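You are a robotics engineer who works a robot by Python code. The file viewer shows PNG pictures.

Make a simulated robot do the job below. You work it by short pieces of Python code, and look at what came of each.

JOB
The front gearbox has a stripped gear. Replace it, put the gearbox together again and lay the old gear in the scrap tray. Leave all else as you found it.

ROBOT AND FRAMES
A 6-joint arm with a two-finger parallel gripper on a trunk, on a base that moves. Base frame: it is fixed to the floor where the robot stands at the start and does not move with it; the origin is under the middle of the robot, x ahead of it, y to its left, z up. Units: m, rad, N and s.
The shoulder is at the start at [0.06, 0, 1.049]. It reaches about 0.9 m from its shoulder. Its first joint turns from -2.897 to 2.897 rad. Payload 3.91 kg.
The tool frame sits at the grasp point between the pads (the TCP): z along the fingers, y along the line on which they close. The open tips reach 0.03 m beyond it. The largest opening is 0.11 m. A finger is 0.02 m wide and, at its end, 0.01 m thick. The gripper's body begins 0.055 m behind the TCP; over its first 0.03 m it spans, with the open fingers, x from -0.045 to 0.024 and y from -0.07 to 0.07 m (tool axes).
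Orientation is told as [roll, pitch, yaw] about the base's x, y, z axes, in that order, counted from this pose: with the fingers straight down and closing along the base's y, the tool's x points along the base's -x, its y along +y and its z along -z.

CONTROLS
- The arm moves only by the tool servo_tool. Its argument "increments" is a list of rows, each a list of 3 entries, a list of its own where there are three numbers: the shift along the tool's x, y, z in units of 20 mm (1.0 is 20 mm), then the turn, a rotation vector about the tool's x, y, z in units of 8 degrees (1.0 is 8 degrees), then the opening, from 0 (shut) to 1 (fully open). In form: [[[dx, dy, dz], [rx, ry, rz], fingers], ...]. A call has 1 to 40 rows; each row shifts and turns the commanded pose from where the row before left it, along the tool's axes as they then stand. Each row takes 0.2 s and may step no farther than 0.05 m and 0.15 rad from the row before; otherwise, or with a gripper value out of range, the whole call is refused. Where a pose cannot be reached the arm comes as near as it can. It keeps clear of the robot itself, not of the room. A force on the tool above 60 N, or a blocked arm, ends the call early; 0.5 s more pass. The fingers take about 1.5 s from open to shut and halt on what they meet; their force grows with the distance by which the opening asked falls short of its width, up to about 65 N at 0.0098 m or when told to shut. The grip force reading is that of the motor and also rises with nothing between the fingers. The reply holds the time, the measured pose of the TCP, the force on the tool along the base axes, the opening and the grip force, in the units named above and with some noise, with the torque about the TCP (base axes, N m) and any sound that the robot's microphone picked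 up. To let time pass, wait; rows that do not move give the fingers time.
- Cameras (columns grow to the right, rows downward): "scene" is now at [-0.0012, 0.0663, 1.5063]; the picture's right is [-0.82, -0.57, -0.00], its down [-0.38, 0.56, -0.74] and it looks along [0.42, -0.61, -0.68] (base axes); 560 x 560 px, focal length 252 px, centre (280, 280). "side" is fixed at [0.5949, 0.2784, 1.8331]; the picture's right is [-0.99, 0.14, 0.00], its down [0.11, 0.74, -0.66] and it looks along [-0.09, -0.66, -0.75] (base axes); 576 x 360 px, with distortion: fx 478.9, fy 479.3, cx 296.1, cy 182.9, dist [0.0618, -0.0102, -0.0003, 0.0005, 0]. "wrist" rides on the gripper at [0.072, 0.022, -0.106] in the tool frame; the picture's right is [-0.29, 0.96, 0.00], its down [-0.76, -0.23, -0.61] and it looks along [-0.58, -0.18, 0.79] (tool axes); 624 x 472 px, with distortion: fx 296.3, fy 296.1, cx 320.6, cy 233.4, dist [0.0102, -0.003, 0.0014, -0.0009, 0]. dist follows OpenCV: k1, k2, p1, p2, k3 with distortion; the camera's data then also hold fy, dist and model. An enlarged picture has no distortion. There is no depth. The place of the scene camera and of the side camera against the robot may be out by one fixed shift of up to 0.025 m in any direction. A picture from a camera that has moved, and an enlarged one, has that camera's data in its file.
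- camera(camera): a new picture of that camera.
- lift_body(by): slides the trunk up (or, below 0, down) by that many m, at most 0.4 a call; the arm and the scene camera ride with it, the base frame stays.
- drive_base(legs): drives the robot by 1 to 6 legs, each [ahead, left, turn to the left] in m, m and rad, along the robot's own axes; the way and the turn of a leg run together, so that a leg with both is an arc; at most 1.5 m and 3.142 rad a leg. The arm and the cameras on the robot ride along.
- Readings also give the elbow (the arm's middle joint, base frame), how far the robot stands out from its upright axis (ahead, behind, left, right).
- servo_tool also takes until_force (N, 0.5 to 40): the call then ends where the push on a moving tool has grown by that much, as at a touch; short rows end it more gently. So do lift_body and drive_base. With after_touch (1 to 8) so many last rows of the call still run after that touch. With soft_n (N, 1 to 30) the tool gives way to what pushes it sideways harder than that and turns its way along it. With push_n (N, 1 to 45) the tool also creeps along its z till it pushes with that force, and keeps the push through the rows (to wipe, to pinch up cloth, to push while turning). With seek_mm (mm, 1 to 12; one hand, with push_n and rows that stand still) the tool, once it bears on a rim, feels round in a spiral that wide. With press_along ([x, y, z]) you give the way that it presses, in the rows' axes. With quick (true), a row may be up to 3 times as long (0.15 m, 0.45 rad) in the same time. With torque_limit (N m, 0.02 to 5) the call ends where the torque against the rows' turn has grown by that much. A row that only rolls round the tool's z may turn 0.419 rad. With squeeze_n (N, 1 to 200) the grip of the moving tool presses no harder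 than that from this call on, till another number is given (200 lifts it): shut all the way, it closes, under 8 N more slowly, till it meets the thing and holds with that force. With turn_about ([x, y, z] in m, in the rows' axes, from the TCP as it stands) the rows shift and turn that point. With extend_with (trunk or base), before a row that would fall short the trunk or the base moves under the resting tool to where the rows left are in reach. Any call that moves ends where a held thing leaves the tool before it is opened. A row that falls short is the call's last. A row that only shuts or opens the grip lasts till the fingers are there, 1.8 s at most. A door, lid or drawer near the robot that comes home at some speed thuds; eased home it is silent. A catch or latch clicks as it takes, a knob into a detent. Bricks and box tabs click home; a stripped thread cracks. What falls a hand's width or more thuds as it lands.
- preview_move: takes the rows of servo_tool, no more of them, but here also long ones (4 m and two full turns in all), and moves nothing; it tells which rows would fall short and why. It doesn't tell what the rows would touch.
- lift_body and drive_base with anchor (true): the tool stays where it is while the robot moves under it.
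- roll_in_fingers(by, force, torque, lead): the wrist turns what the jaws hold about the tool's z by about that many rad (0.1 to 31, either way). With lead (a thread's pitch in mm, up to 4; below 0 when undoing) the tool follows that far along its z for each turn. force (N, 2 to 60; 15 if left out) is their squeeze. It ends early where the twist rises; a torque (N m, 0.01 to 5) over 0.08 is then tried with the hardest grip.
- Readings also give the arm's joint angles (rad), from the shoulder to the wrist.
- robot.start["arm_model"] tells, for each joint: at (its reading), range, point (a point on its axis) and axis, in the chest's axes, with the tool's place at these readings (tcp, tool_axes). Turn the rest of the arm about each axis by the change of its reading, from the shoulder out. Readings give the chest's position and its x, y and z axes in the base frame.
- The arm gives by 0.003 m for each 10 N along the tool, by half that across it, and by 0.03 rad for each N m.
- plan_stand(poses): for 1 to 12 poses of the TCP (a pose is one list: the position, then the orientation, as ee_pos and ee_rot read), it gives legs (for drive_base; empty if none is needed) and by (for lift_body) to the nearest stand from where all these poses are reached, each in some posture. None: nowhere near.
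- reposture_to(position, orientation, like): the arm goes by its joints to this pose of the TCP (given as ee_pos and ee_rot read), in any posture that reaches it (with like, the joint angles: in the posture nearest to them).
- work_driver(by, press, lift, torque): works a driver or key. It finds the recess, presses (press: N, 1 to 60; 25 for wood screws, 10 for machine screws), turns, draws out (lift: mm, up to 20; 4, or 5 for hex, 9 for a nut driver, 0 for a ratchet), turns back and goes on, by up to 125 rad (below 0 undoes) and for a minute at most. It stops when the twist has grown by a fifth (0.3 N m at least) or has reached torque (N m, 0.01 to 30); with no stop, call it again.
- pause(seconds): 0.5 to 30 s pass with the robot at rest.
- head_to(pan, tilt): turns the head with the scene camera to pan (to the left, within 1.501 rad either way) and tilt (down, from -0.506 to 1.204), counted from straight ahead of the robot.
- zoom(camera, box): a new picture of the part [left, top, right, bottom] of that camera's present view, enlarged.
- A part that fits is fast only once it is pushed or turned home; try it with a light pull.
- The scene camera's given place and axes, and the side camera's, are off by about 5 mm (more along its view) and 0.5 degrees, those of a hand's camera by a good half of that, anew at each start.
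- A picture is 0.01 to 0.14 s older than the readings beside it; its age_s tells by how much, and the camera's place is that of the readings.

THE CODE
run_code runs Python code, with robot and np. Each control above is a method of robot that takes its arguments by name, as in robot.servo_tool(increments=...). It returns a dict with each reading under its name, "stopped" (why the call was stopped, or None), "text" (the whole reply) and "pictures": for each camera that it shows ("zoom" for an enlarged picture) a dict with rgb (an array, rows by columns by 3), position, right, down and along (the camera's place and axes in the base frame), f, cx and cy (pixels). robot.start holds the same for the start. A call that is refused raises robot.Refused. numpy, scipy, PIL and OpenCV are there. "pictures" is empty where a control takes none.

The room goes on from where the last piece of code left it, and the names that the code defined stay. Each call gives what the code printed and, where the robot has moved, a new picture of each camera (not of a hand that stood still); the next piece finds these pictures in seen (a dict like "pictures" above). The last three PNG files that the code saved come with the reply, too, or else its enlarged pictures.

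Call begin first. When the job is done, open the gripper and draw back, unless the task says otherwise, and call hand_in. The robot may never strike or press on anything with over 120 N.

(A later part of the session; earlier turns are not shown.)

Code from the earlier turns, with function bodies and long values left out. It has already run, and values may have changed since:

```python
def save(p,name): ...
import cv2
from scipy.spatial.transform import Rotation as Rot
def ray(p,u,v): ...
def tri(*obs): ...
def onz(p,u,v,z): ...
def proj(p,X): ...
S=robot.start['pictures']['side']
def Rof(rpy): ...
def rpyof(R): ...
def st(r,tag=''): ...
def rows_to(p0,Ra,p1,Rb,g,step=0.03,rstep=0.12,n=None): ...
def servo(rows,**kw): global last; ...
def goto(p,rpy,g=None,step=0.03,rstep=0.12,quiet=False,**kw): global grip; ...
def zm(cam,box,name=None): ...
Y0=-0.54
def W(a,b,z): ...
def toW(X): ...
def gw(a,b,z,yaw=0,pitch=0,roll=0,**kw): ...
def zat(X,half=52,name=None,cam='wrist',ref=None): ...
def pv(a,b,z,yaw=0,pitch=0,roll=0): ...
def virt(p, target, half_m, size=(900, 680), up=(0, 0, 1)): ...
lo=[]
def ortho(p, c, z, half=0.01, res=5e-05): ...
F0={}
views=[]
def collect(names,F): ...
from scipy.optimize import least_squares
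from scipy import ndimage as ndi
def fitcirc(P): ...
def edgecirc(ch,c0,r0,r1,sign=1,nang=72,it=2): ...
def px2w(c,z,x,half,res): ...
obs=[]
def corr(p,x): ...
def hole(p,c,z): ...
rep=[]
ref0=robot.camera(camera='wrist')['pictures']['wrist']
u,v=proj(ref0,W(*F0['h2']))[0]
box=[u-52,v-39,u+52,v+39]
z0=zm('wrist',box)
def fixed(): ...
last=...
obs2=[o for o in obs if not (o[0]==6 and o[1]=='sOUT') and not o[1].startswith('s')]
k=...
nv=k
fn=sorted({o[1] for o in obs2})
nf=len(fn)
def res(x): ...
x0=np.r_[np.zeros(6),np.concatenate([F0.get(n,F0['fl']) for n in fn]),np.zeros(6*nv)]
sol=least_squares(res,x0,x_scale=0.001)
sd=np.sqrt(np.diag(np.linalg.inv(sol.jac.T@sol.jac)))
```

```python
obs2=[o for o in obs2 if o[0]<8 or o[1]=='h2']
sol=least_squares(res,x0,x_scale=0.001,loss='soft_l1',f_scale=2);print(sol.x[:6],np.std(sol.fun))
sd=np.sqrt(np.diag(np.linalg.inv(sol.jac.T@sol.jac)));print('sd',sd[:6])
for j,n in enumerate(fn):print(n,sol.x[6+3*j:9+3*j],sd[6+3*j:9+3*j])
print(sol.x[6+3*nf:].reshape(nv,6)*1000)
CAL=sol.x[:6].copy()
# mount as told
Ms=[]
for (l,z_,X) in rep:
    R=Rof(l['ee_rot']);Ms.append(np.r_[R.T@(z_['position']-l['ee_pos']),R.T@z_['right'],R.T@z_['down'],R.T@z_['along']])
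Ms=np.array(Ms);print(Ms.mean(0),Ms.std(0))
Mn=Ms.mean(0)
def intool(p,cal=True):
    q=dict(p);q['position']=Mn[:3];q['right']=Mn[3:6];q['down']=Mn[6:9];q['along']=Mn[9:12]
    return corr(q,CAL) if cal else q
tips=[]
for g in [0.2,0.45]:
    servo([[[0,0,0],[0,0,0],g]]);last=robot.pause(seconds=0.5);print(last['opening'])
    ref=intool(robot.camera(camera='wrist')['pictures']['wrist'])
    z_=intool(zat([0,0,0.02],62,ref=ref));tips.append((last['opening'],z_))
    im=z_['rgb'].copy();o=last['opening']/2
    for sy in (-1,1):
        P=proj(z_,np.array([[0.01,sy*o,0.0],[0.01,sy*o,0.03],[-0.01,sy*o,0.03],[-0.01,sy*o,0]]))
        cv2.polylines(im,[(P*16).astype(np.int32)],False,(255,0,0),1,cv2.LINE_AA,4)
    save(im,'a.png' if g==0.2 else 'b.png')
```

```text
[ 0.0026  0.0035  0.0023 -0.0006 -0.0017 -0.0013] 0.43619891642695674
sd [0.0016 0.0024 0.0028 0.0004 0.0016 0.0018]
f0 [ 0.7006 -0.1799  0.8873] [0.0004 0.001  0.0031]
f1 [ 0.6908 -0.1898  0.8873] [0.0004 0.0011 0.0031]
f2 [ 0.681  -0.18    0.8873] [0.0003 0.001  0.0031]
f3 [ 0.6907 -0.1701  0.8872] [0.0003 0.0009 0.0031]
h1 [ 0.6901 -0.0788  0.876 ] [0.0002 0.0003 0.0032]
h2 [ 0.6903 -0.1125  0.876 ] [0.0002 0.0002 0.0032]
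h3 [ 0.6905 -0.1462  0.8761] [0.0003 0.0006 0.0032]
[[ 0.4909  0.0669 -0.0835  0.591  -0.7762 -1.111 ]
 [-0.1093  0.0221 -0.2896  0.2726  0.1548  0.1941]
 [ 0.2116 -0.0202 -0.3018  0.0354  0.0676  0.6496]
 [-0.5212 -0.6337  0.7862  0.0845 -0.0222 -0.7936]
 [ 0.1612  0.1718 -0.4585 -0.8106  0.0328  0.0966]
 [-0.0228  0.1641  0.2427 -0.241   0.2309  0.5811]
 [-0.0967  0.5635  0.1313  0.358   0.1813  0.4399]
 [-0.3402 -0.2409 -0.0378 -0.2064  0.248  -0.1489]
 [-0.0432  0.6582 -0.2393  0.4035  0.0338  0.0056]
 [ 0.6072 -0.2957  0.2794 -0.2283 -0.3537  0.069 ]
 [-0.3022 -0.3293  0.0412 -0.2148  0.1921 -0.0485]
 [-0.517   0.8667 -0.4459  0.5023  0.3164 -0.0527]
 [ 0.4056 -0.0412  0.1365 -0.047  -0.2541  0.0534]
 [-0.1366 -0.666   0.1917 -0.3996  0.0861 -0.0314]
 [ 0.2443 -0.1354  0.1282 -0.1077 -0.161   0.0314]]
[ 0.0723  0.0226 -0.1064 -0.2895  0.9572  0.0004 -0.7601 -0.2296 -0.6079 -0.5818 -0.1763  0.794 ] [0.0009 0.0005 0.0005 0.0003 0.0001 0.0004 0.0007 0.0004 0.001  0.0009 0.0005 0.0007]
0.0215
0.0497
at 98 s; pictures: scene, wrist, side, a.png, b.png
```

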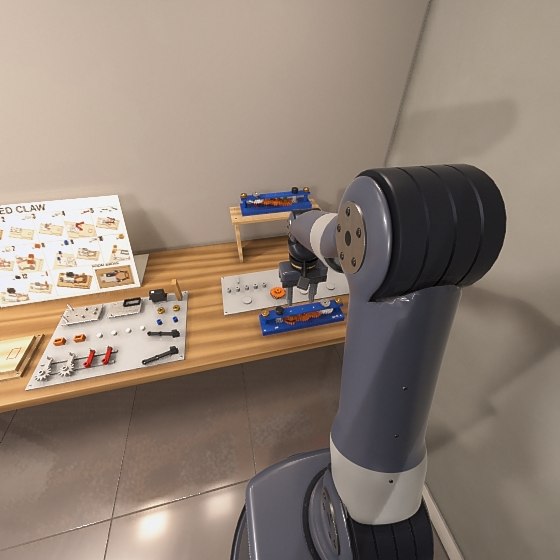

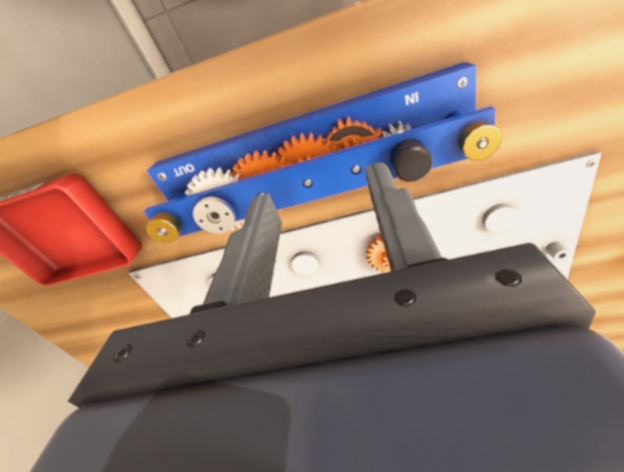

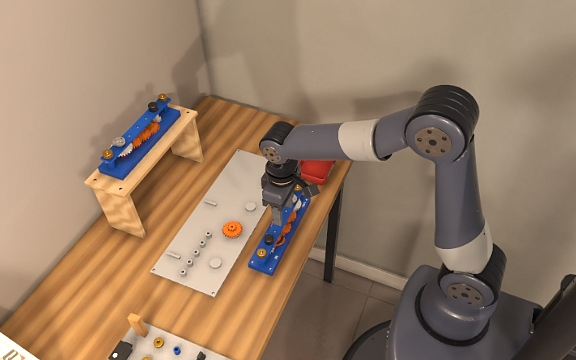

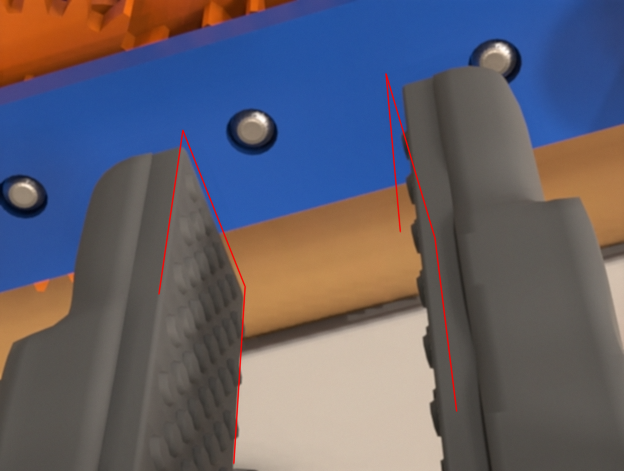

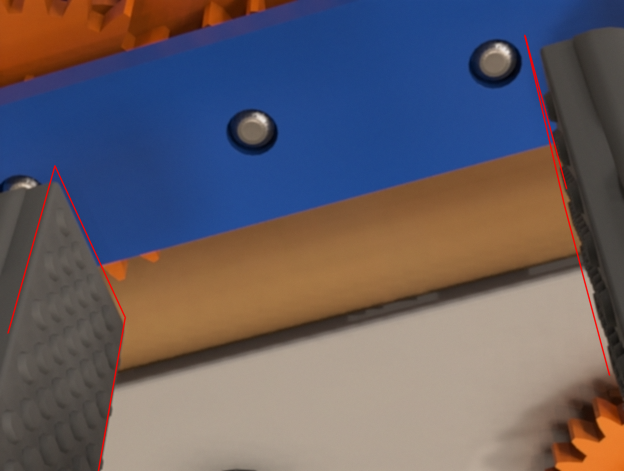

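```python
def ona(p,u,v,a):
    o,d=ray(p,u,v);o=toW(o);d=toW(d);return o+d*(a-o[0])/d[0]
for n,i,u,v,a in [('h1',1,311,277,0.69),('h2',1,601,274,0.69),('bar front top',1,450,290,0.678),('bar front bot',1,450,343,0.678),('green bottom',1,311,459,0.6837),('greenL',1,254,420,0.69),('greenR',1,370,420,0.69),
 ('g1 pinion top',1,285,462,0.6795),('g1 pinion bot',1,285,534,0.6795),('g1 wheel top',1,345,569,0.665),('g1 wheel bot',1,345,624,0.665),('yellow bot',1,601,398,0.6837),('g2 pin top',1,583,404,0.6795),('g2 pin bot',1,583,474,0.6795),('g2 wh top',1,603,502,0.665),('g2 wh bot',1,603,558,0.665),('ylow bot',1,601,574,0.6837),
 ('knob top',0,605,137,0.69),('knob L',0,503,230,0.69),('knob R',0,711,230,0.69),('knob bot',0,605,286,0.6785),('knob line',0,605,193,0.6785),('post bot',0,266,565,0.6835),('postL',0,209,500,0.69),('postR',0,324,500,0.69),
 ('fl top',2,535,175,0.69),('fl L',2,428,195,0.69),('fl disc bot',2,535,218,0.677),('fl disc top',2,535,183,0.677),('hub L',2,479,250,0.69),('hub bot',2,535,275,0.683),('h3',2,270,282,0.69),('white top',2,550,364,0.668),('white bot',2,550,418,0.668),('red bot',2,542,564,0.6837),('g3 wh top',2,280,450,0.665),('g3 wh bot',2,280,508,0.665)]:
    print(n,ona(lo[i],u,v,a))
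```

```text
h1 [ 0.69   -0.0797  0.8761]
h2 [ 0.69   -0.1134  0.8762]
bar front top [ 0.678  -0.0948  0.8758]
bar front bot [ 0.678  -0.0948  0.8699]
green bottom [ 0.6837 -0.0795  0.856 ]
greenL [ 0.69   -0.0729  0.8595]
greenR [ 0.69   -0.0864  0.8593]
g1 pinion top [ 0.6795 -0.0766  0.8566]
g1 pinion bot [ 0.6795 -0.0765  0.8484]
g1 wheel top [ 0.665  -0.0828  0.8481]
g1 wheel bot [ 0.665  -0.0828  0.8422]
yellow bot [ 0.6837 -0.1126  0.8626]
g2 pin top [ 0.6795 -0.1099  0.8627]
g2 pin bot [ 0.6795 -0.11    0.8547]
g2 wh top [ 0.665  -0.1099  0.8547]
g2 wh bot [ 0.665  -0.11    0.8487]
ylow bot [ 0.6837 -0.1128  0.842 ]
knob top [ 0.69   -0.0456  0.8923]
knob L [ 0.69   -0.0339  0.8816]
knob R [ 0.69   -0.0577  0.882 ]
knob bot [ 0.6785 -0.0475  0.8766]
knob line [ 0.6785 -0.0474  0.8866]
post bot [ 0.6835 -0.007   0.8422]
postL [0.69   0.0025 0.8481]
postR [ 0.69   -0.0121  0.8488]
fl top [ 0.69   -0.18    0.8876]
fl L [ 0.69   -0.1664  0.8856]
fl disc bot [ 0.677  -0.1739  0.8835]
fl disc top [ 0.677  -0.1739  0.8874]
hub L [ 0.69   -0.1728  0.879 ]
hub bot [ 0.683  -0.1768  0.8766]
h3 [ 0.69   -0.1473  0.8762]
white top [ 0.668  -0.1716  0.8685]
white bot [ 0.668  -0.1716  0.8626]
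red bot [ 0.6837 -0.1782  0.8425]
g3 wh top [ 0.665  -0.1403  0.8619]
g3 wh bot [ 0.665  -0.1402  0.8559]
at 98 s; pictures: none, as the robot has not moved
```

```python
class C: pass
C.p=np.array(last['ee_pos'],float);C.R=Rof(last['ee_rot']);C.n=1;C.g=0.45
def resync():
    C.p=np.array(last['ee_pos'],float);C.R=Rof(last['ee_rot']);C.n=1
def blend(rot=True):
    C.n=min(C.n+1,6)
    e=np.array(last['ee_pos'])-C.p
    if np.linalg.norm(e)>0.004: print('  off from command',toW(e)*1000);
    C.p=C.p+e/C.n
    if rot: C.R=C.R@Rot.from_rotvec(Rot.from_matrix(C.R.T@Rof(last['ee_rot'])).as_rotvec()/C.n).as_matrix()
def yawW(R=None):
    y=rpyof(C.R if R is None else R)[2]-Y0;return (y+np.pi)%(2*np.pi)-np.pi
def sw(tag=''):
    r=last;F=toW(r['wrist_force'])
    extra=[l for l in r['text'].split('\n') if not any(l.startswith(k) for k in ['time','ee_pos','ee_rot','wrist_force','moment','opening','finger_force','joint','elbow','trunk travel','robot x','stands out','chest','head pan'])]
    print(tag,'t%.0f'%r['time'],'pos',toW(r['ee_pos']),'tip %.4f'%(r['ee_pos'][2]-0.03),'rp',r['ee_rot'][:2],'yaw %.3f'%yawW(Rof(r['ee_rot'])),'F',F.round(1),'M',toW(r['moment']).round(2),'open',r['opening'],'ff',r['finger_force'],r['stopped'] or '',*extra)
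def mv(a=None,b=None,tip=None,yaw=None,op=None,pitch=0,roll=0,step=0.03,rstep=0.12,q=False,bl=True,hold=0,**kw):
    # tip: height of the finger tips (TCP - 0.03); op: opening in m
    cur=toW(C.p)
    p=W(cur[0] if a is None else a,cur[1] if b is None else b,cur[2] if tip is None else tip+0.03)
    y=yawW() if yaw is None else yaw
    if op is not None: C.g=min(1.0,op/0.11)
    Rb=Rof([roll,pitch,Y0+y]);turned=np.linalg.norm(Rot.from_matrix(C.R.T@Rb).as_rotvec())>0.02
    rows=rows_to(C.p,C.R,p,Rb,C.g,step,rstep)+[[[0,0,0],[0,0,0],C.g]]*hold
    assert len(rows)<=40,len(rows)
    r=servo(rows,**kw)
    if r['stopped'] or 'push_n' in kw or 'soft_n' in kw: resync()
    else:
        C.p=p;C.R=Rb
        if bl: blend(turned)
    if not q or r['stopped']: sw()
    return r
def fing(op,**kw):
    C.g=min(1.0,op/0.11);r=servo([[[0,0,0],[0,0,0],C.g]]*3,**kw);sw('fing');return r
def wait(s=0.5,q=True):
    global last
    last=robot.pause(seconds=s)
    if not q: sw('wait')
    return last
def wz(X,half=52,name=None):
    p=corr(zat(W(*X),half),CAL)
    if name: save(virt(p,W(*X),half/296*np.linalg.norm(W(*X)-p['position'])*0.9),name)
    return p
def grid(im,half,step=0.005,col=(0,255,255)):
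    im=im.copy();n=im.shape[0];res=2*half/n
    for k in np.arange(-int(half/step),int(half/step)+1):
        x=int(round((n-1)/2+k*step/res));L=12 if k==0 else 6
        for y0,y1 in((0,L),(n-L,n)): cv2.line(im,(x,y0),(x,y1),col,1);cv2.line(im,(y0,x),(y1,x),col,1)
    c=n//2;cv2.drawMarker(im,(c,c),col,cv2.MARKER_CROSS,9,1);return im
mv(0.78,0.0,0.93,0,op=0.11);wait()
m1=corr(robot.camera(camera='wrist')['pictures']['wrist'],CAL)
mv(0.80,-0.16,0.93,0);wait()
m2=corr(robot.camera(camera='wrist')['pictures']['wrist'],CAL)
save(grid(ortho(m1,(0.8,0.0),0.835,0.15,0.0004),0.15,0.02),'a.png')
save(grid(ortho(m2,(0.8,-0.16),0.835,0.15,0.0004),0.15,0.02),'b.png')
```

```text
t99 pos [0.7791 0.0005 0.9592] tip 0.9292 rp [0.002, -0.004] yaw 0.001 F [0.8 0.6 1.1] M [-0.01  0.05  0.01] open 0.11 ff 0.1 
 t102 pos [ 0.7991 -0.1599  0.9588] tip 0.9288 rp [0.006, -0.003] yaw 0.001 F [ 1.4 -0.4  0.4] M [ 0.01  0.01 -0.01] open 0.11 ff 0.0
at 102 s; pictures: scene, wrist, side, a.png, b.png
```

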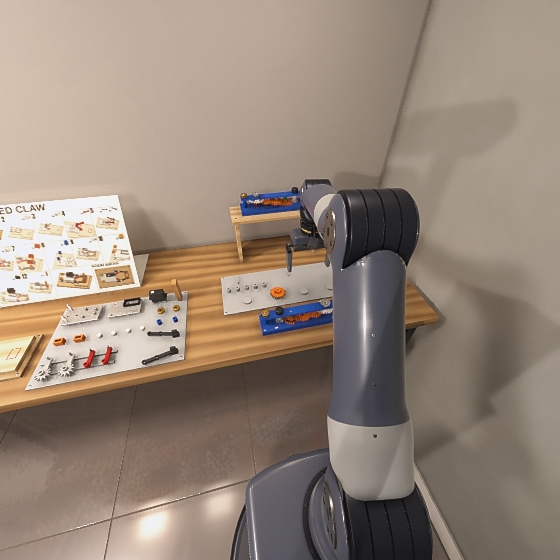

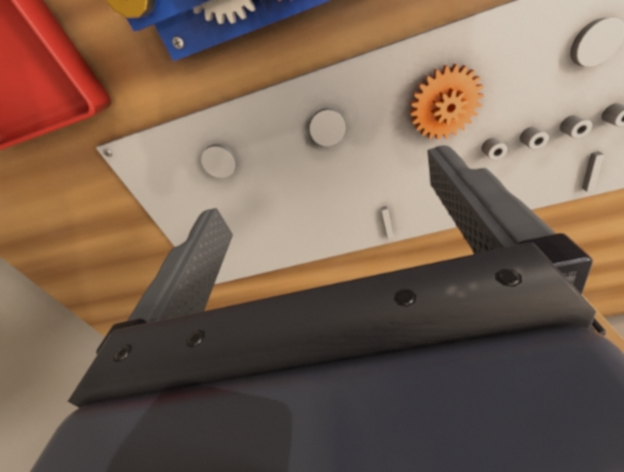

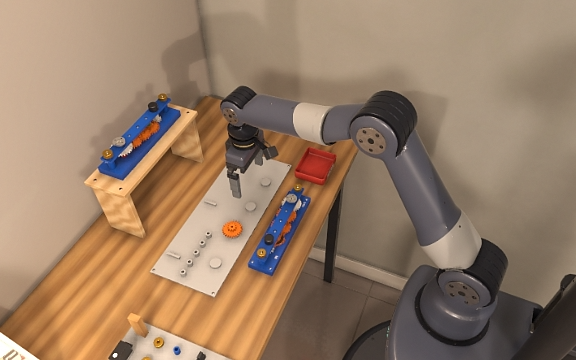

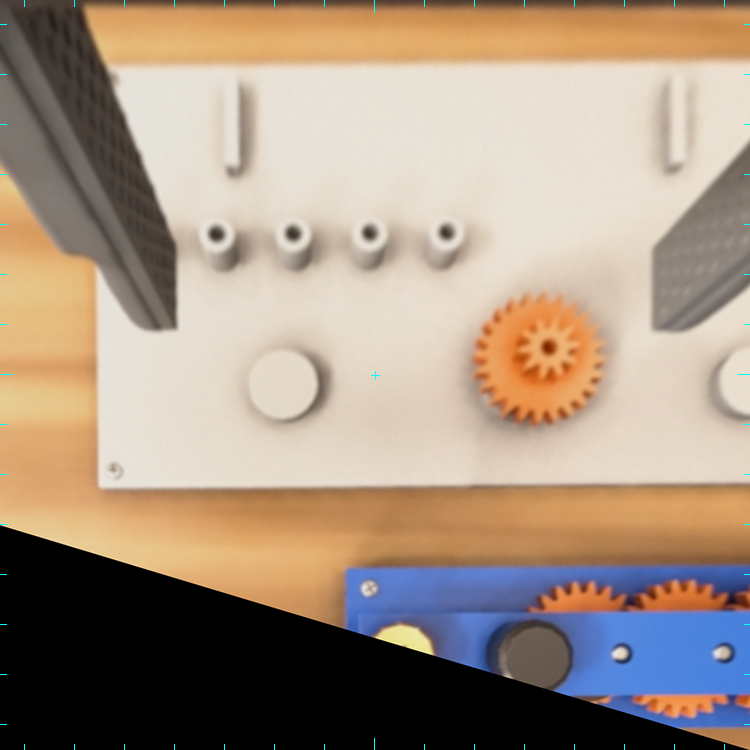

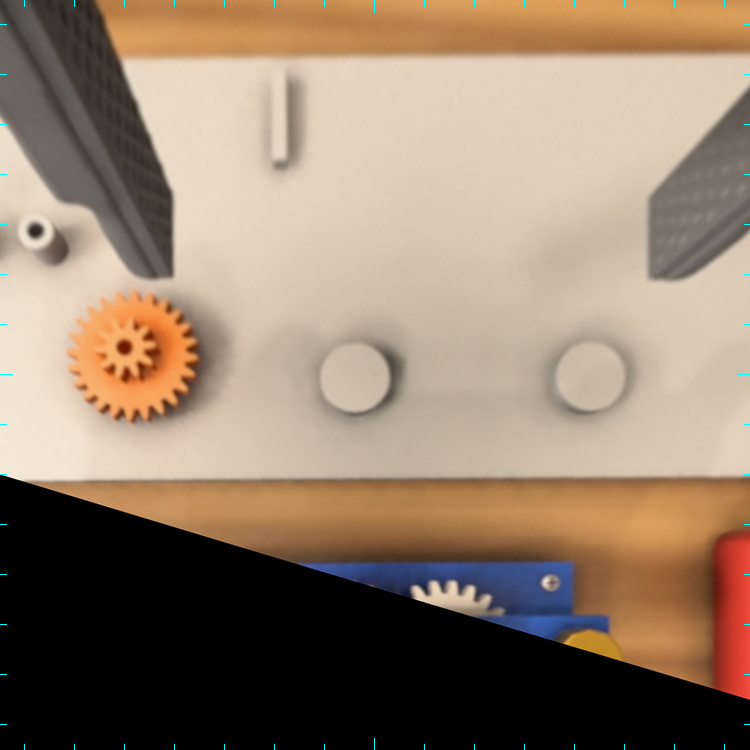

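```python
def o2uv(p,c,z,x,y,half,res): return proj(p,W(*px2w(c,z,(x,y),half,res)))[0]
def t2(pa,pb):
    X,e=tri((m1,*o2uv(m1,(0.8,0),0.835,*pa,0.15,0.0004)),(m2,*o2uv(m2,(0.8,-0.16),0.835,*pb,0.15,0.0004)));return toW(X),e
print('bush5',t2((447,232),(35,230)));print('spare',t2((549,347),(124,347)));print('block2 near top',t2((677.5,164),(280,161)));print('pad3 left',t2((719,382),(320,377)))
print('spare wheel',t2((539.5,358),(133,356)))
def oz(p,c,x,y,z): return toW(onz(p,*o2uv(p,c,0.835,x,y,0.15,0.0004),z))
for z in (0.829,0.832): print('mat edge',z,oz(m1,(0.8,0),600,485,z),oz(m2,(0.8,-0.16),200,479,z),oz(m1,(0.8,0),600,61,z),oz(m2,(0.8,-0.16),200,56,z))
for n,p,c,x,y in [('pad1',m1,(0.8,0),283,384),('pad3',m2,(0.8,-0.16),355,377),('pad4',m2,(0.8,-0.16),590,376),('blk1 near',m1,(0.8,0),232,166),('blk1 far',m1,(0.8,0),232,76),('blk2 far',m1,(0.8,0),678,73)]: print(n,oz(p,c,x,y,0.836))
for i,d in enumerate(views):
    for n in ['nIN','nOUT']:
        if n in d['z'] and (i,n) in [(1,'nIN'),(2,'nIN'),(7,'nIN'),(0,'nOUT'),(1,'nOUT'),(2,'nOUT')]:
            pass
ims=[grid(ortho(corr(views[i]['z'][n],CAL),c,0.886,0.015,0.0001),0.015) for n,c,ii in [('nIN',(0.69,-0.005),(1,2,7)),('nOUT',(0.6908,-0.222),(0,1,2))] for i in ii]
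save(np.vstack([np.hstack(ims[:3]),np.hstack(ims[3:])]),'a.png')
```

```text
bush5 (array([ 0.8534, -0.0276,  0.8416]), array([0.0006, 0.0006]))
spare (array([ 0.8053, -0.0645,  0.8486]), array([0.0006, 0.0006]))
block2 near top (array([ 0.8858, -0.1221,  0.8337]), array([0.0004, 0.0004]))
pad3 left (array([ 0.7982, -0.1383,  0.8345]), array([0.0009, 0.0009]))
spare wheel (array([ 0.8056, -0.0647,  0.8386]), array([0.0005, 0.0005]))
mat edge 0.829 [ 0.7572 -0.0931  0.829 ] [ 0.759  -0.0889  0.829 ] [ 0.9312 -0.0931  0.829 ] [ 0.9326 -0.089   0.829 ]
mat edge 0.832 [ 0.7565 -0.0917  0.832 ] [ 0.7586 -0.0896  0.832 ] [ 0.9283 -0.0917  0.832 ] [ 0.93   -0.0896  0.832 ]
pad1 [0.7958 0.0365 0.836 ]
pad3 [ 0.7987 -0.1521  0.836 ]
pad4 [ 0.7991 -0.2457  0.836 ]
blk1 near [0.8827 0.0568 0.836 ]
blk1 far [0.9185 0.0568 0.836 ]
blk2 far [ 0.9197 -0.1208  0.836 ]
at 102 s; pictures: a.png
```

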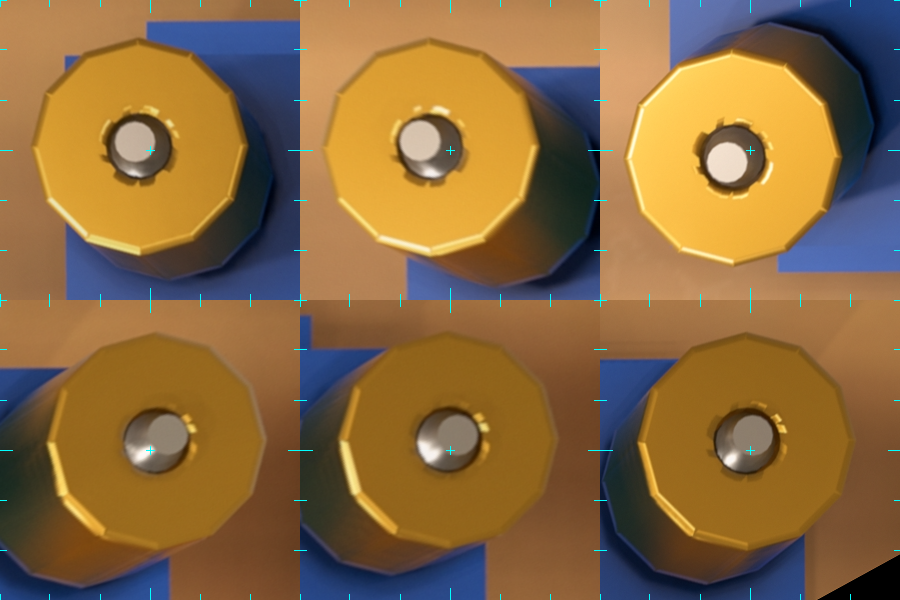

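```python
for n,(u,v,z) in dict(leg=(145,236,0.828),leg2=(203,162,0.828),top=(110,193,0.98),top2=(197,113,0.98)).items(): print(n,toW(onz(S,u,v,z)))
H=np.pi/2
mv(0.86,-0.2,0.88,H,op=0.003)
mv(tip=0.84);wait()
r=mv(tip=0.82,step=0.001,until_force=2);wait(0.5,False)
mv(tip=0.91)
mv(0.6902,-0.096,0.91);mv(tip=0.886);wait()
r=mv(tip=0.87,step=0.001,until_force=2);wait(0.5,False)
mv(tip=0.91)
```

```text
leg [0.997  0.0378 0.828 ]
leg2 [ 0.9945 -0.2469  0.828 ]
top [1.0463 0.0434 0.98  ]
top2 [ 1.0083 -0.2825  0.98  ]
 t105 pos [ 0.8612 -0.201   0.9113] tip 0.8813 rp [-0.005, -0.008] yaw 1.566 F [ 0.2 -0.7  0.1] M [ 0.02  0.02 -0.01] open 0.0028 ff 0.0 
 t106 pos [ 0.8628 -0.2004  0.8693] tip 0.8393 rp [-0.003, -0.002] yaw 1.571 F [-0.4 -0.7  0.1] M [-0.02 -0.02  0.01] open 0.0028 ff 0.0 
 t111 pos [ 0.8607 -0.1996  0.8559] tip 0.8259 rp [-0.003, -0.002] yaw 1.571 F [-0.1  0.4  0.1] M [-0.04 -0.03  0.  ] open 0.0028 ff 0.0 stopped in row 18: the force on the tool changed by as much as was asked; the commanded pose now lies on the row's line, as far along as the tool got stopped in row 18: the force on the tool changed by as much as was asked; the commanded pose now lies on the row's line, as far along as the tool got
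wait t111 pos [ 0.8607 -0.1996  0.8561] tip 0.8261 rp [-0.003, -0.002] yaw 1.571 F [ 0.1  0.2 -0.4] M [-0.01  0.02 -0.02] open 0.0028 ff 0.0  mean force: [0.13, 0.24, -0.37]
 t112 pos [ 0.8611 -0.2005  0.9405] tip 0.9105 rp [-0.003, -0.002] yaw 1.571 F [ 0.5 -0.4 -0.1] M [-0.01 -0.03  0.02] open 0.0028 ff 0.1 
 t114 pos [ 0.6899 -0.0985  0.9408] tip 0.9108 rp [-0.005, -0.001] yaw 1.571 F [ 0.8 -0.1 -0.8] M [ 0.   -0.02 -0.01] open 0.0028 ff 0.0 
 t114 pos [ 0.6909 -0.0957  0.9166] tip 0.8866 rp [-0.003, -0.002] yaw 1.571 F [-1.   0.3  0.3] M [ 0.03 -0.03  0.  ] open 0.0028 ff 0.1 
 t119 pos [ 0.6904 -0.0967  0.9026] tip 0.8726 rp [-0.003, -0.001] yaw 1.571 F [ 0.2 -0.6 -1.3] M [-0.02 -0.   -0.01] open 0.0028 ff 0.0 stopped in row 17: the force on the tool changed by as much as was asked; the commanded pose now lies on the row's line, as far along as the tool got stopped in row 17: the force on the tool changed by as much as was asked; the commanded pose now lies on the row's line, as far along as the tool got
wait t120 pos [ 0.6908 -0.097   0.9024] tip 0.8724 rp [-0.003, -0.002] yaw 1.571 F [ 0.3 -0.3  0.8] M [-0.    0.02  0.02] open 0.0028 ff 0.0  mean force: [0.18, 0.5, 0.26]
 t121 pos [ 0.6887 -0.0973  0.9396] tip 0.9096 rp [-0.003, -0.001] yaw 1.571 F [ 0.  -0.2  0.5] M [-0.01  0.02 -0.01] open 0.0028 ff 0.1
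at 121 s; pictures: scene, wrist, side
```

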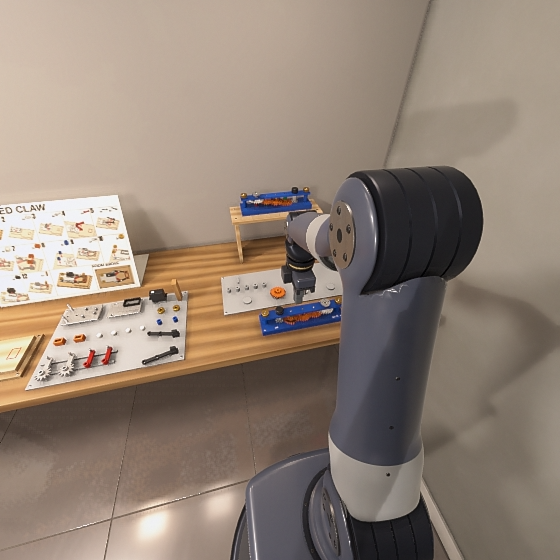

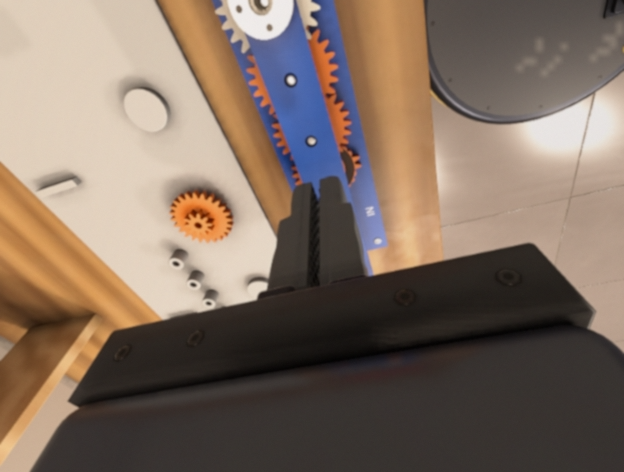

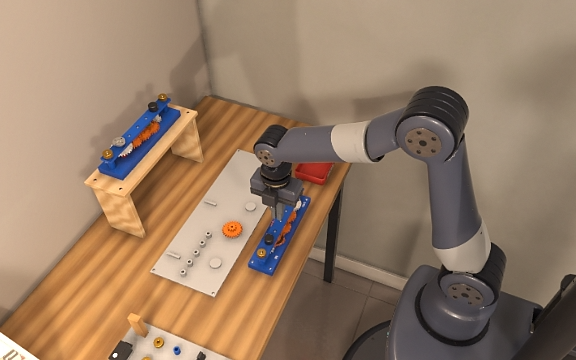

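```python
TIP=0.0265
def sw(tag=''):
    r=last;F=toW(r['wrist_force'])
    extra=[l for l in r['text'].split('\n') if not any(l.startswith(k) for k in ['time','ee_pos','ee_rot','wrist_force','moment','opening','finger_force','joint','elbow','trunk travel','robot x','stands out','chest','head pan'])]
    print(tag,'t%.0f'%r['time'],'ab',toW(r['ee_pos'])[:2],'tip %.4f'%(r['ee_pos'][2]-TIP),'rp',r['ee_rot'][:2],'yaw %.3f'%yawW(Rof(r['ee_rot'])),'F',F.round(1),'M',toW(r['moment']).round(2),'open',r['opening'],'ff',r['finger_force'],*[e.replace('the force on the tool changed by as much as was asked; the commanded pose now lies on the row\'s line, as far along as the tool got','touch') for e in extra])
def mv(a=None,b=None,tip=None,yaw=None,op=None,pitch=0,roll=0,step=0.03,rstep=0.12,q=False,bl=True,hold=0,**kw):
    cur=toW(C.p)
    p=W(cur[0] if a is None else a,cur[1] if b is None else b,cur[2] if tip is None else tip+TIP)
    y=yawW() if yaw is None else yaw
    if op is not None: C.g=min(1.0,op/0.11)
    Rb=Rof([roll,pitch,Y0+y]);turned=np.linalg.norm(Rot.from_matrix(C.R.T@Rb).as_rotvec())>0.02
    rows=rows_to(C.p,C.R,p,Rb,C.g,step,rstep)+[[[0,0,0],[0,0,0],C.g]]*hold
    assert len(rows)<=40,len(rows)
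    r=servo(rows,**kw)
    if r['stopped'] or 'push_n' in kw or 'soft_n' in kw: resync()
    else:
        C.p=p;C.R=Rb
        if bl: blend(turned)
    if not q or r['stopped']: sw()
    return r
def ctip(): return C.p[2]-TIP
def toolcam(half=52,zt=TIP-0.005,x=0,y=0):
    # enlarged picture near the finger tips, camera given in a frame where the hand stands at the commanded pose
    ref=intool(robot.camera(camera='wrist')['pictures']['wrist'])
    z_=intool(zat([x,y,zt],half,ref=ref));q=dict(z_)
    q['position']=C.p+C.R@z_['position']
    for k in ['right','down','along']: q[k]=C.R@z_[k]
    return q
def look(z,half=0.02,name='a.png',circ=(),zh=52,res=None,c=None):
    q=toolcam(zh,C.p[2]-z);c=toW(C.p)[:2] if c is None else c;res=res or half/350
    im=grid(ortho(q,c,z,half,res),half);n=im.shape[0]
    for r_ in circ: cv2.circle(im,(int((n-1)*8),int((n-1)*8)),int(r_/res*16),(255,0,255),1,cv2.LINE_AA,4)
    if name: save(im,name)
    return q
NIN=(0.6900,-0.0036);NOUT=(0.6909,-0.2217)
mv(*NIN,0.905,H-0.262,op=0.034)
mv(tip=0.890);wait()
q=look(0.886,circ=[0.0105,0.003])
```

```text
t122 ab [ 0.6912 -0.0038] tip 0.9030 rp [0.003, 0.007] yaw 1.312 F [ 0.5  0.9 -0.3] M [-0.01 -0.01 -0.04] open 0.0338 ff 0.0
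 t122 ab [ 0.6906 -0.0024] tip 0.8902 rp [0.007, 0.001] yaw 1.310 F [ 0.1 -0.6 -0.1] M [ 0.02 -0.01  0.02] open 0.0338 ff 0.1
at 123 s; pictures: scene, wrist, side, a.png
```

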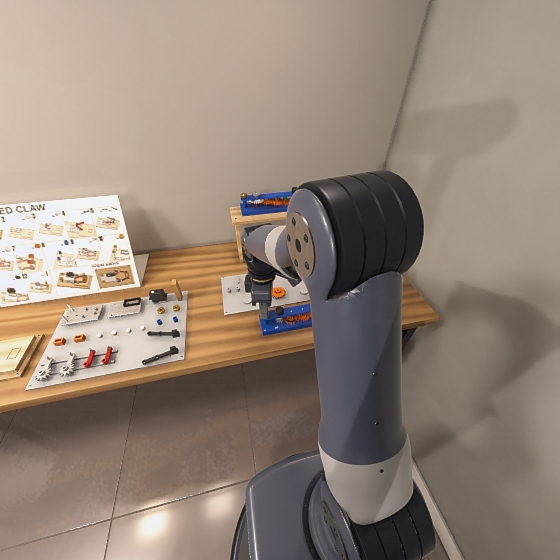

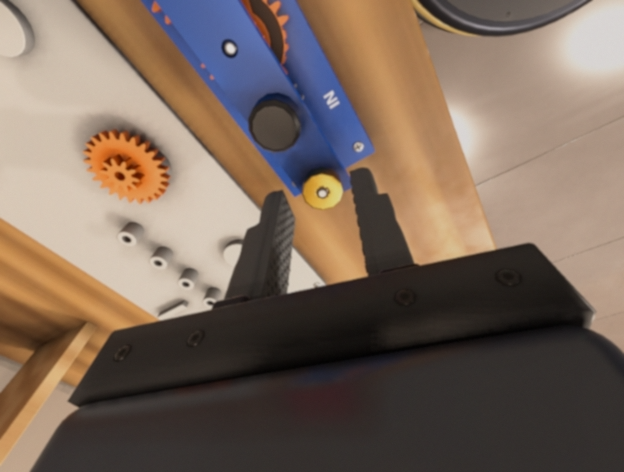

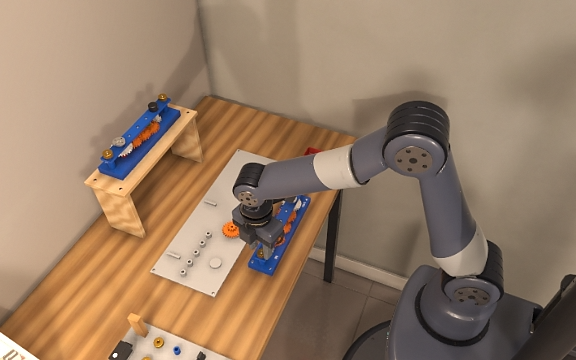

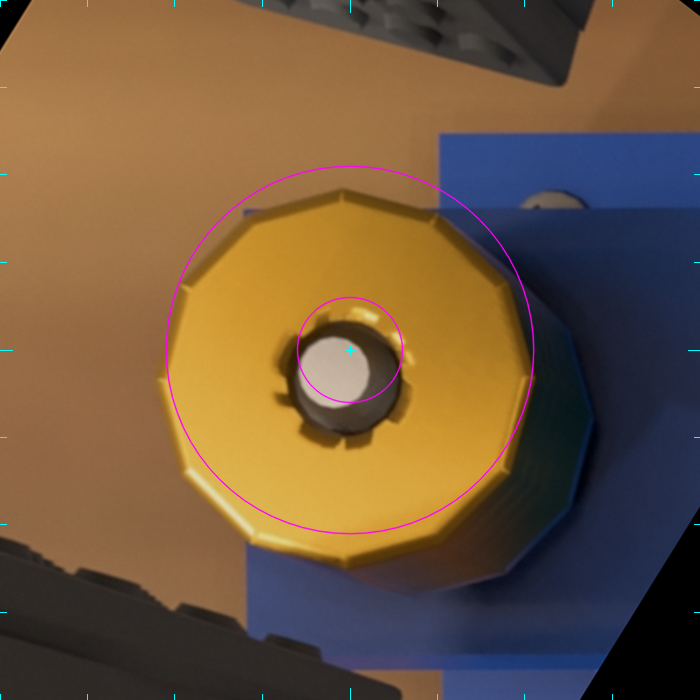

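```python
import time
def nudge(da=0,db=0,dz=0,dyaw=0,**kw):
    c=toW(C.p);kw.setdefault('bl',False);return mv(c[0]+da,c[1]+db,ctip()+dz,yawW()+dyaw,**kw)
print(toW(C.p))
nudge(-0.0015,0.0002,0.8778-ctip(),step=0.004,until_force=4);wait()
q=look(0.886,circ=[0.0105,0.003])
```

```text
[ 0.6904 -0.0033  0.9165]
 t124 ab [ 0.6889 -0.0017] tip 0.8773 rp [0.005, 0.001] yaw 1.310 F [0.4 0.7 0.5] M [0.   0.   0.01] open 0.0338 ff 0.0
at 125 s; pictures: scene, wrist, side, a.png
```

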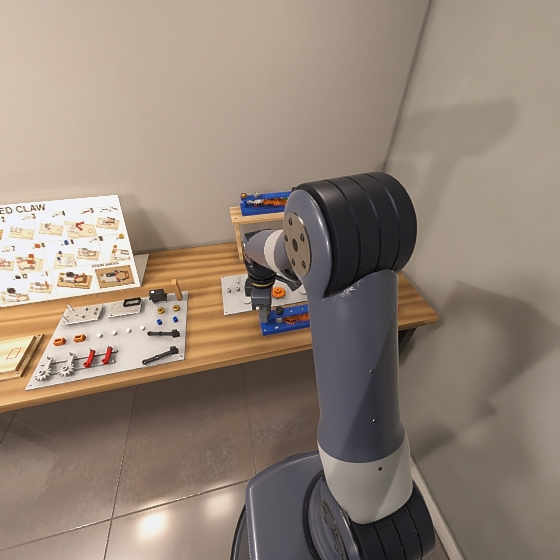

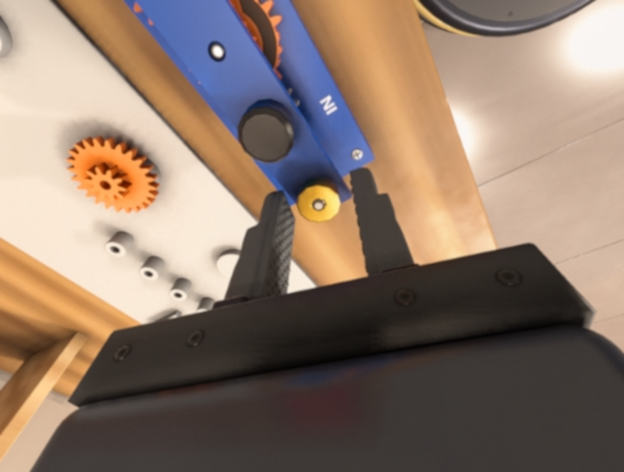

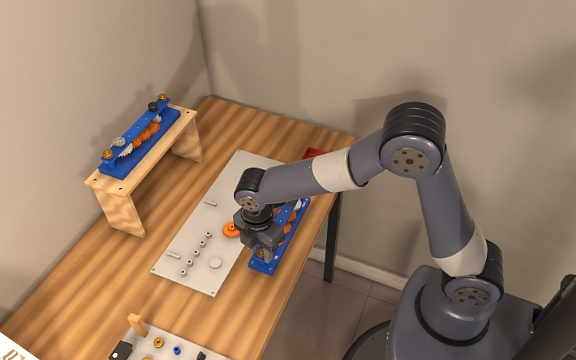

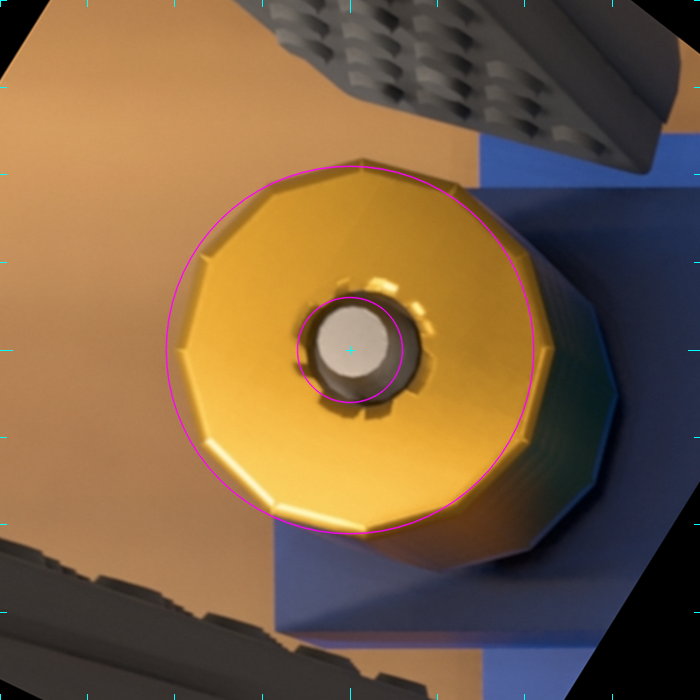

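```python
nudge(0,-0.0007)
last=robot.roll_in_fingers(by=-6.28,force=20,torque=0.6,lead=-1.0);resync();sw();print(last['text'])
C.g=last['opening']/0.11
q=look(0.887,circ=[0.0105,0.003])
```

```text
t125 ab [ 0.6895 -0.0025] tip 0.8783 rp [0.005, 0.001] yaw 1.310 F [-0.1  0.3  0.5] M [-0.01  0.05  0.  ] open 0.0338 ff 0.1
 t155 ab [ 0.6893 -0.0032] tip 0.8792 rp [-0.001, -0.001] yaw 1.312 F [-0.3 -0.3 -0.2] M [-0.03 -0.02  0.04] open 0.0326 ff 0.0 mean force: [0.68, 0.0, -0.07] fingers rolled: -6.283 strokes: 3
time: 155.0
ee_pos: [0.5896, -0.3571, 0.9057]
ee_rot: [-0.001, -0.001, 0.772]
wrist_force: [-0.4, -0.1, -0.2]
mean force: [0.68, 0.0, -0.07]
moment: [-0.03, 0.0, 0.04]
opening: 0.0326
finger_force: 0.0
joint angles: [-0.168, 0.574, 0.0, 1.525, 0.0, 1.042, -1.157]
elbow: [0.3339, -0.2547, 1.305]
trunk travel left (down, up): [-0.424, 0.166]
robot x, y, heading: [0.1172, -0.1596, -0.552]
stands out: [0.562, 0.296, 0.296, 0.296]
chest position: [0.1236, -0.158, 0.9842]
chest axes: [[0.8515, -0.5244, -0.0007], [0.5244, 0.8515, -0.0006], [0.001, 0.0001, 1.0]]
head pan, tilt: [-0.202, 0.75]
fingers rolled: -6.283
strokes: 3
at 155 s; pictures: scene, wrist, side, a.png
```

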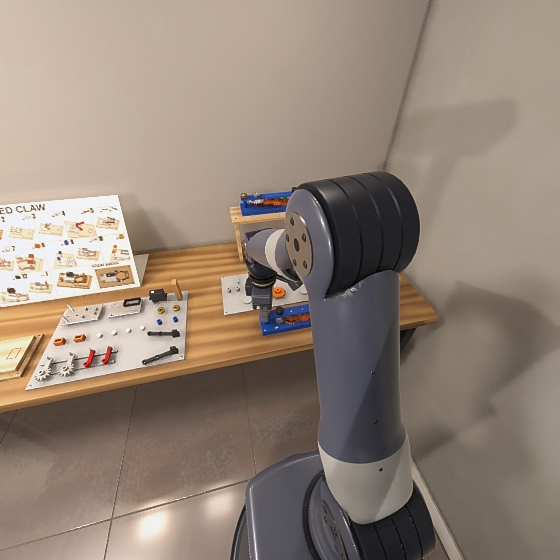

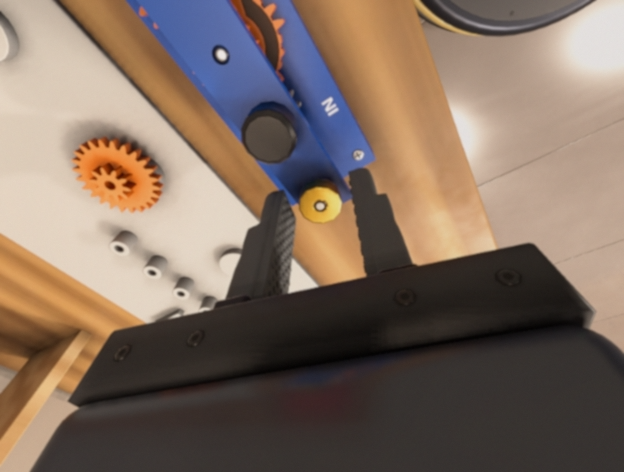

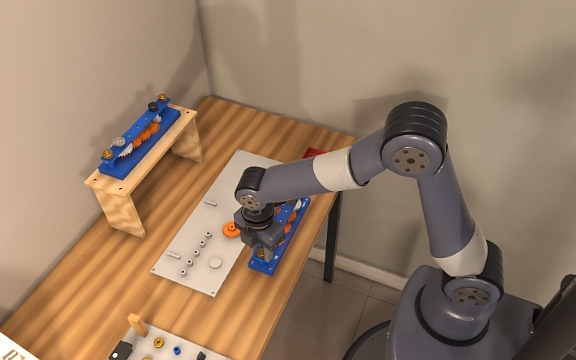

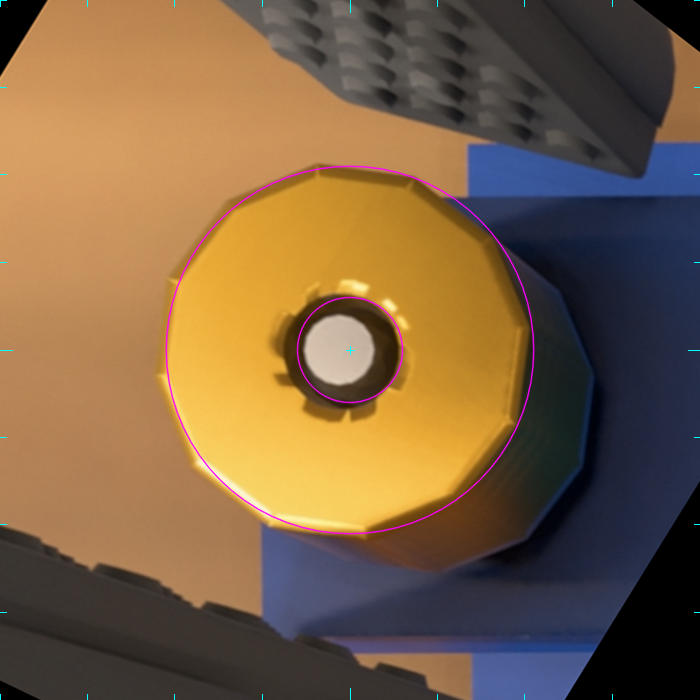

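```python
def roll(by,**kw):
    global last
    last=robot.roll_in_fingers(by=by,**kw);resync();C.g=last['opening']/0.11;sw('roll');return last
roll(-18.85,force=20,torque=0.6,lead=-1.0)
q=look(ctip()+0.0082,circ=[0.0105,0.003])
```

```text
roll t223 ab [ 0.691  -0.0045] tip 0.8840 rp [0.005, 0.0] yaw 2.724 F [-0.8 -0.2  0.4] M [-0.01  0.01  0.02] open 0.0318 ff 0.0 mean force: [0.34, 0.02, -0.09] fingers rolled: -17.104 strokes: 6
at 223 s; pictures: scene, wrist, side, a.png
```

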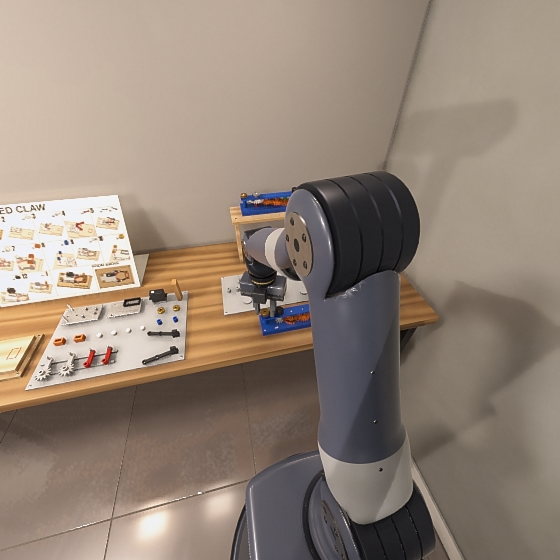

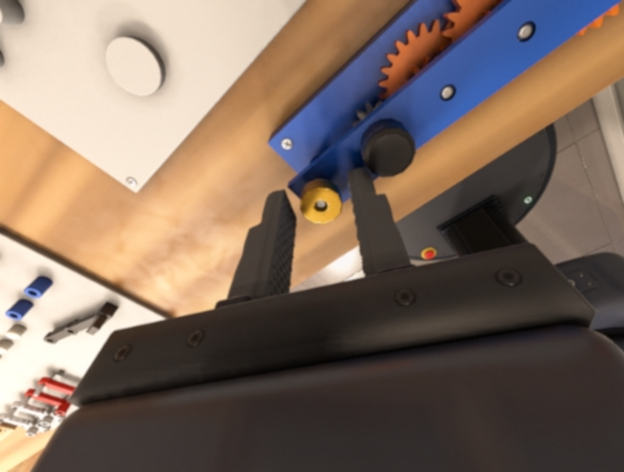

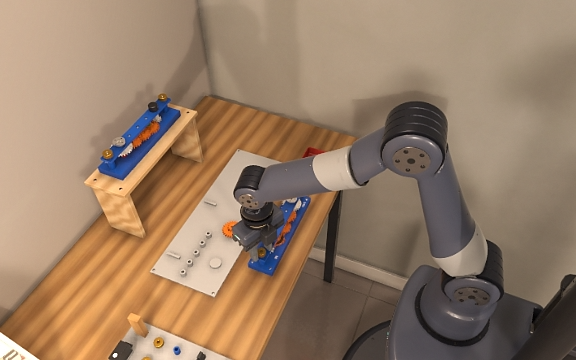

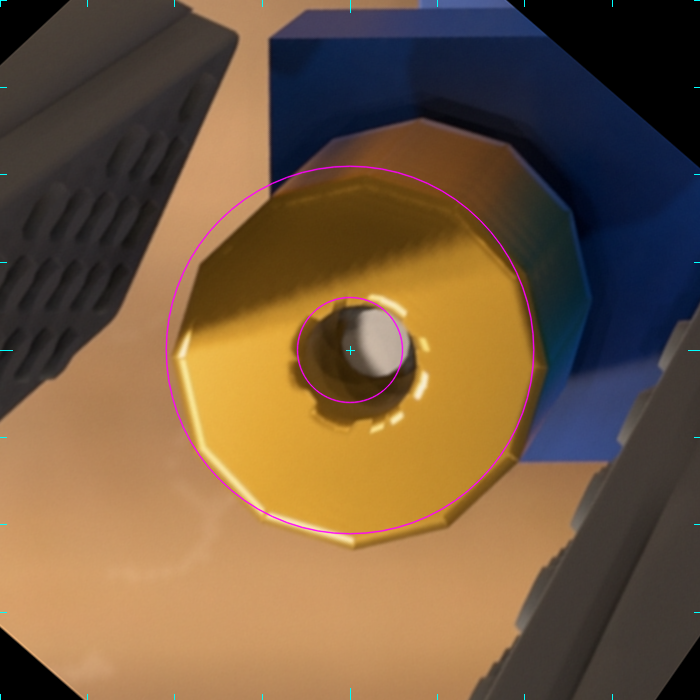

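```python
mv(0.6893,-0.0035,0.8818,H-0.262,op=0.033,rstep=0.14);wait()
q=look(0.890,circ=[0.0105,0.003],name='a.png')
roll(-15,force=20,torque=0.6,lead=-1.0);print(last['text'])
q=look(ctip()+0.0082,circ=[0.0105,0.003],name='b.png')
```

```text
t226 ab [ 0.6878 -0.002 ] tip 0.8801 rp [0.006, 0.005] yaw 1.304 F [-0.4  0.8  0.8] M [-0.02  0.02 -0.02] open 0.0328 ff 0.1
roll t243 ab [ 0.6905 -0.0032] tip 0.8853 rp [0.004, -0.003] yaw 2.710 F [ 0.1  0.2 -0.7] M [-0.01 -0.01  0.02] open 0.0197 ff 17.2 fingers rolled: -4.538 strokes: 2 stopped: it has come off its thread and is still held
time: 243.3
ee_pos: [0.5906, -0.3577, 0.9118]
ee_rot: [0.004, -0.003, 2.17]
wrist_force: [0.2, 0.1, -0.7]
moment: [-0.01, 0.0, 0.02]
opening: 0.0197
finger_force: 17.2
joint angles: [-0.169, 0.567, 0.0, 1.511, -0.002, 1.065, -2.552]
elbow: [0.3309, -0.2541, 1.3083]
trunk travel left (down, up): [-0.424, 0.166]
robot x, y, heading: [0.1172, -0.1596, -0.552]
stands out: [0.585, 0.296, 0.296, 0.296]
chest position: [0.1237, -0.158, 0.9842]
chest axes: [[0.8515, -0.5244, -0.0008], [0.5244, 0.8515, -0.0006], [0.001, 0.0001, 1.0]]
head pan, tilt: [-0.202, 0.75]
fingers rolled: -4.538
strokes: 2
stopped: it has come off its thread and is still held
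at 243 s; pictures: scene, wrist, side, a.png, b.png
```

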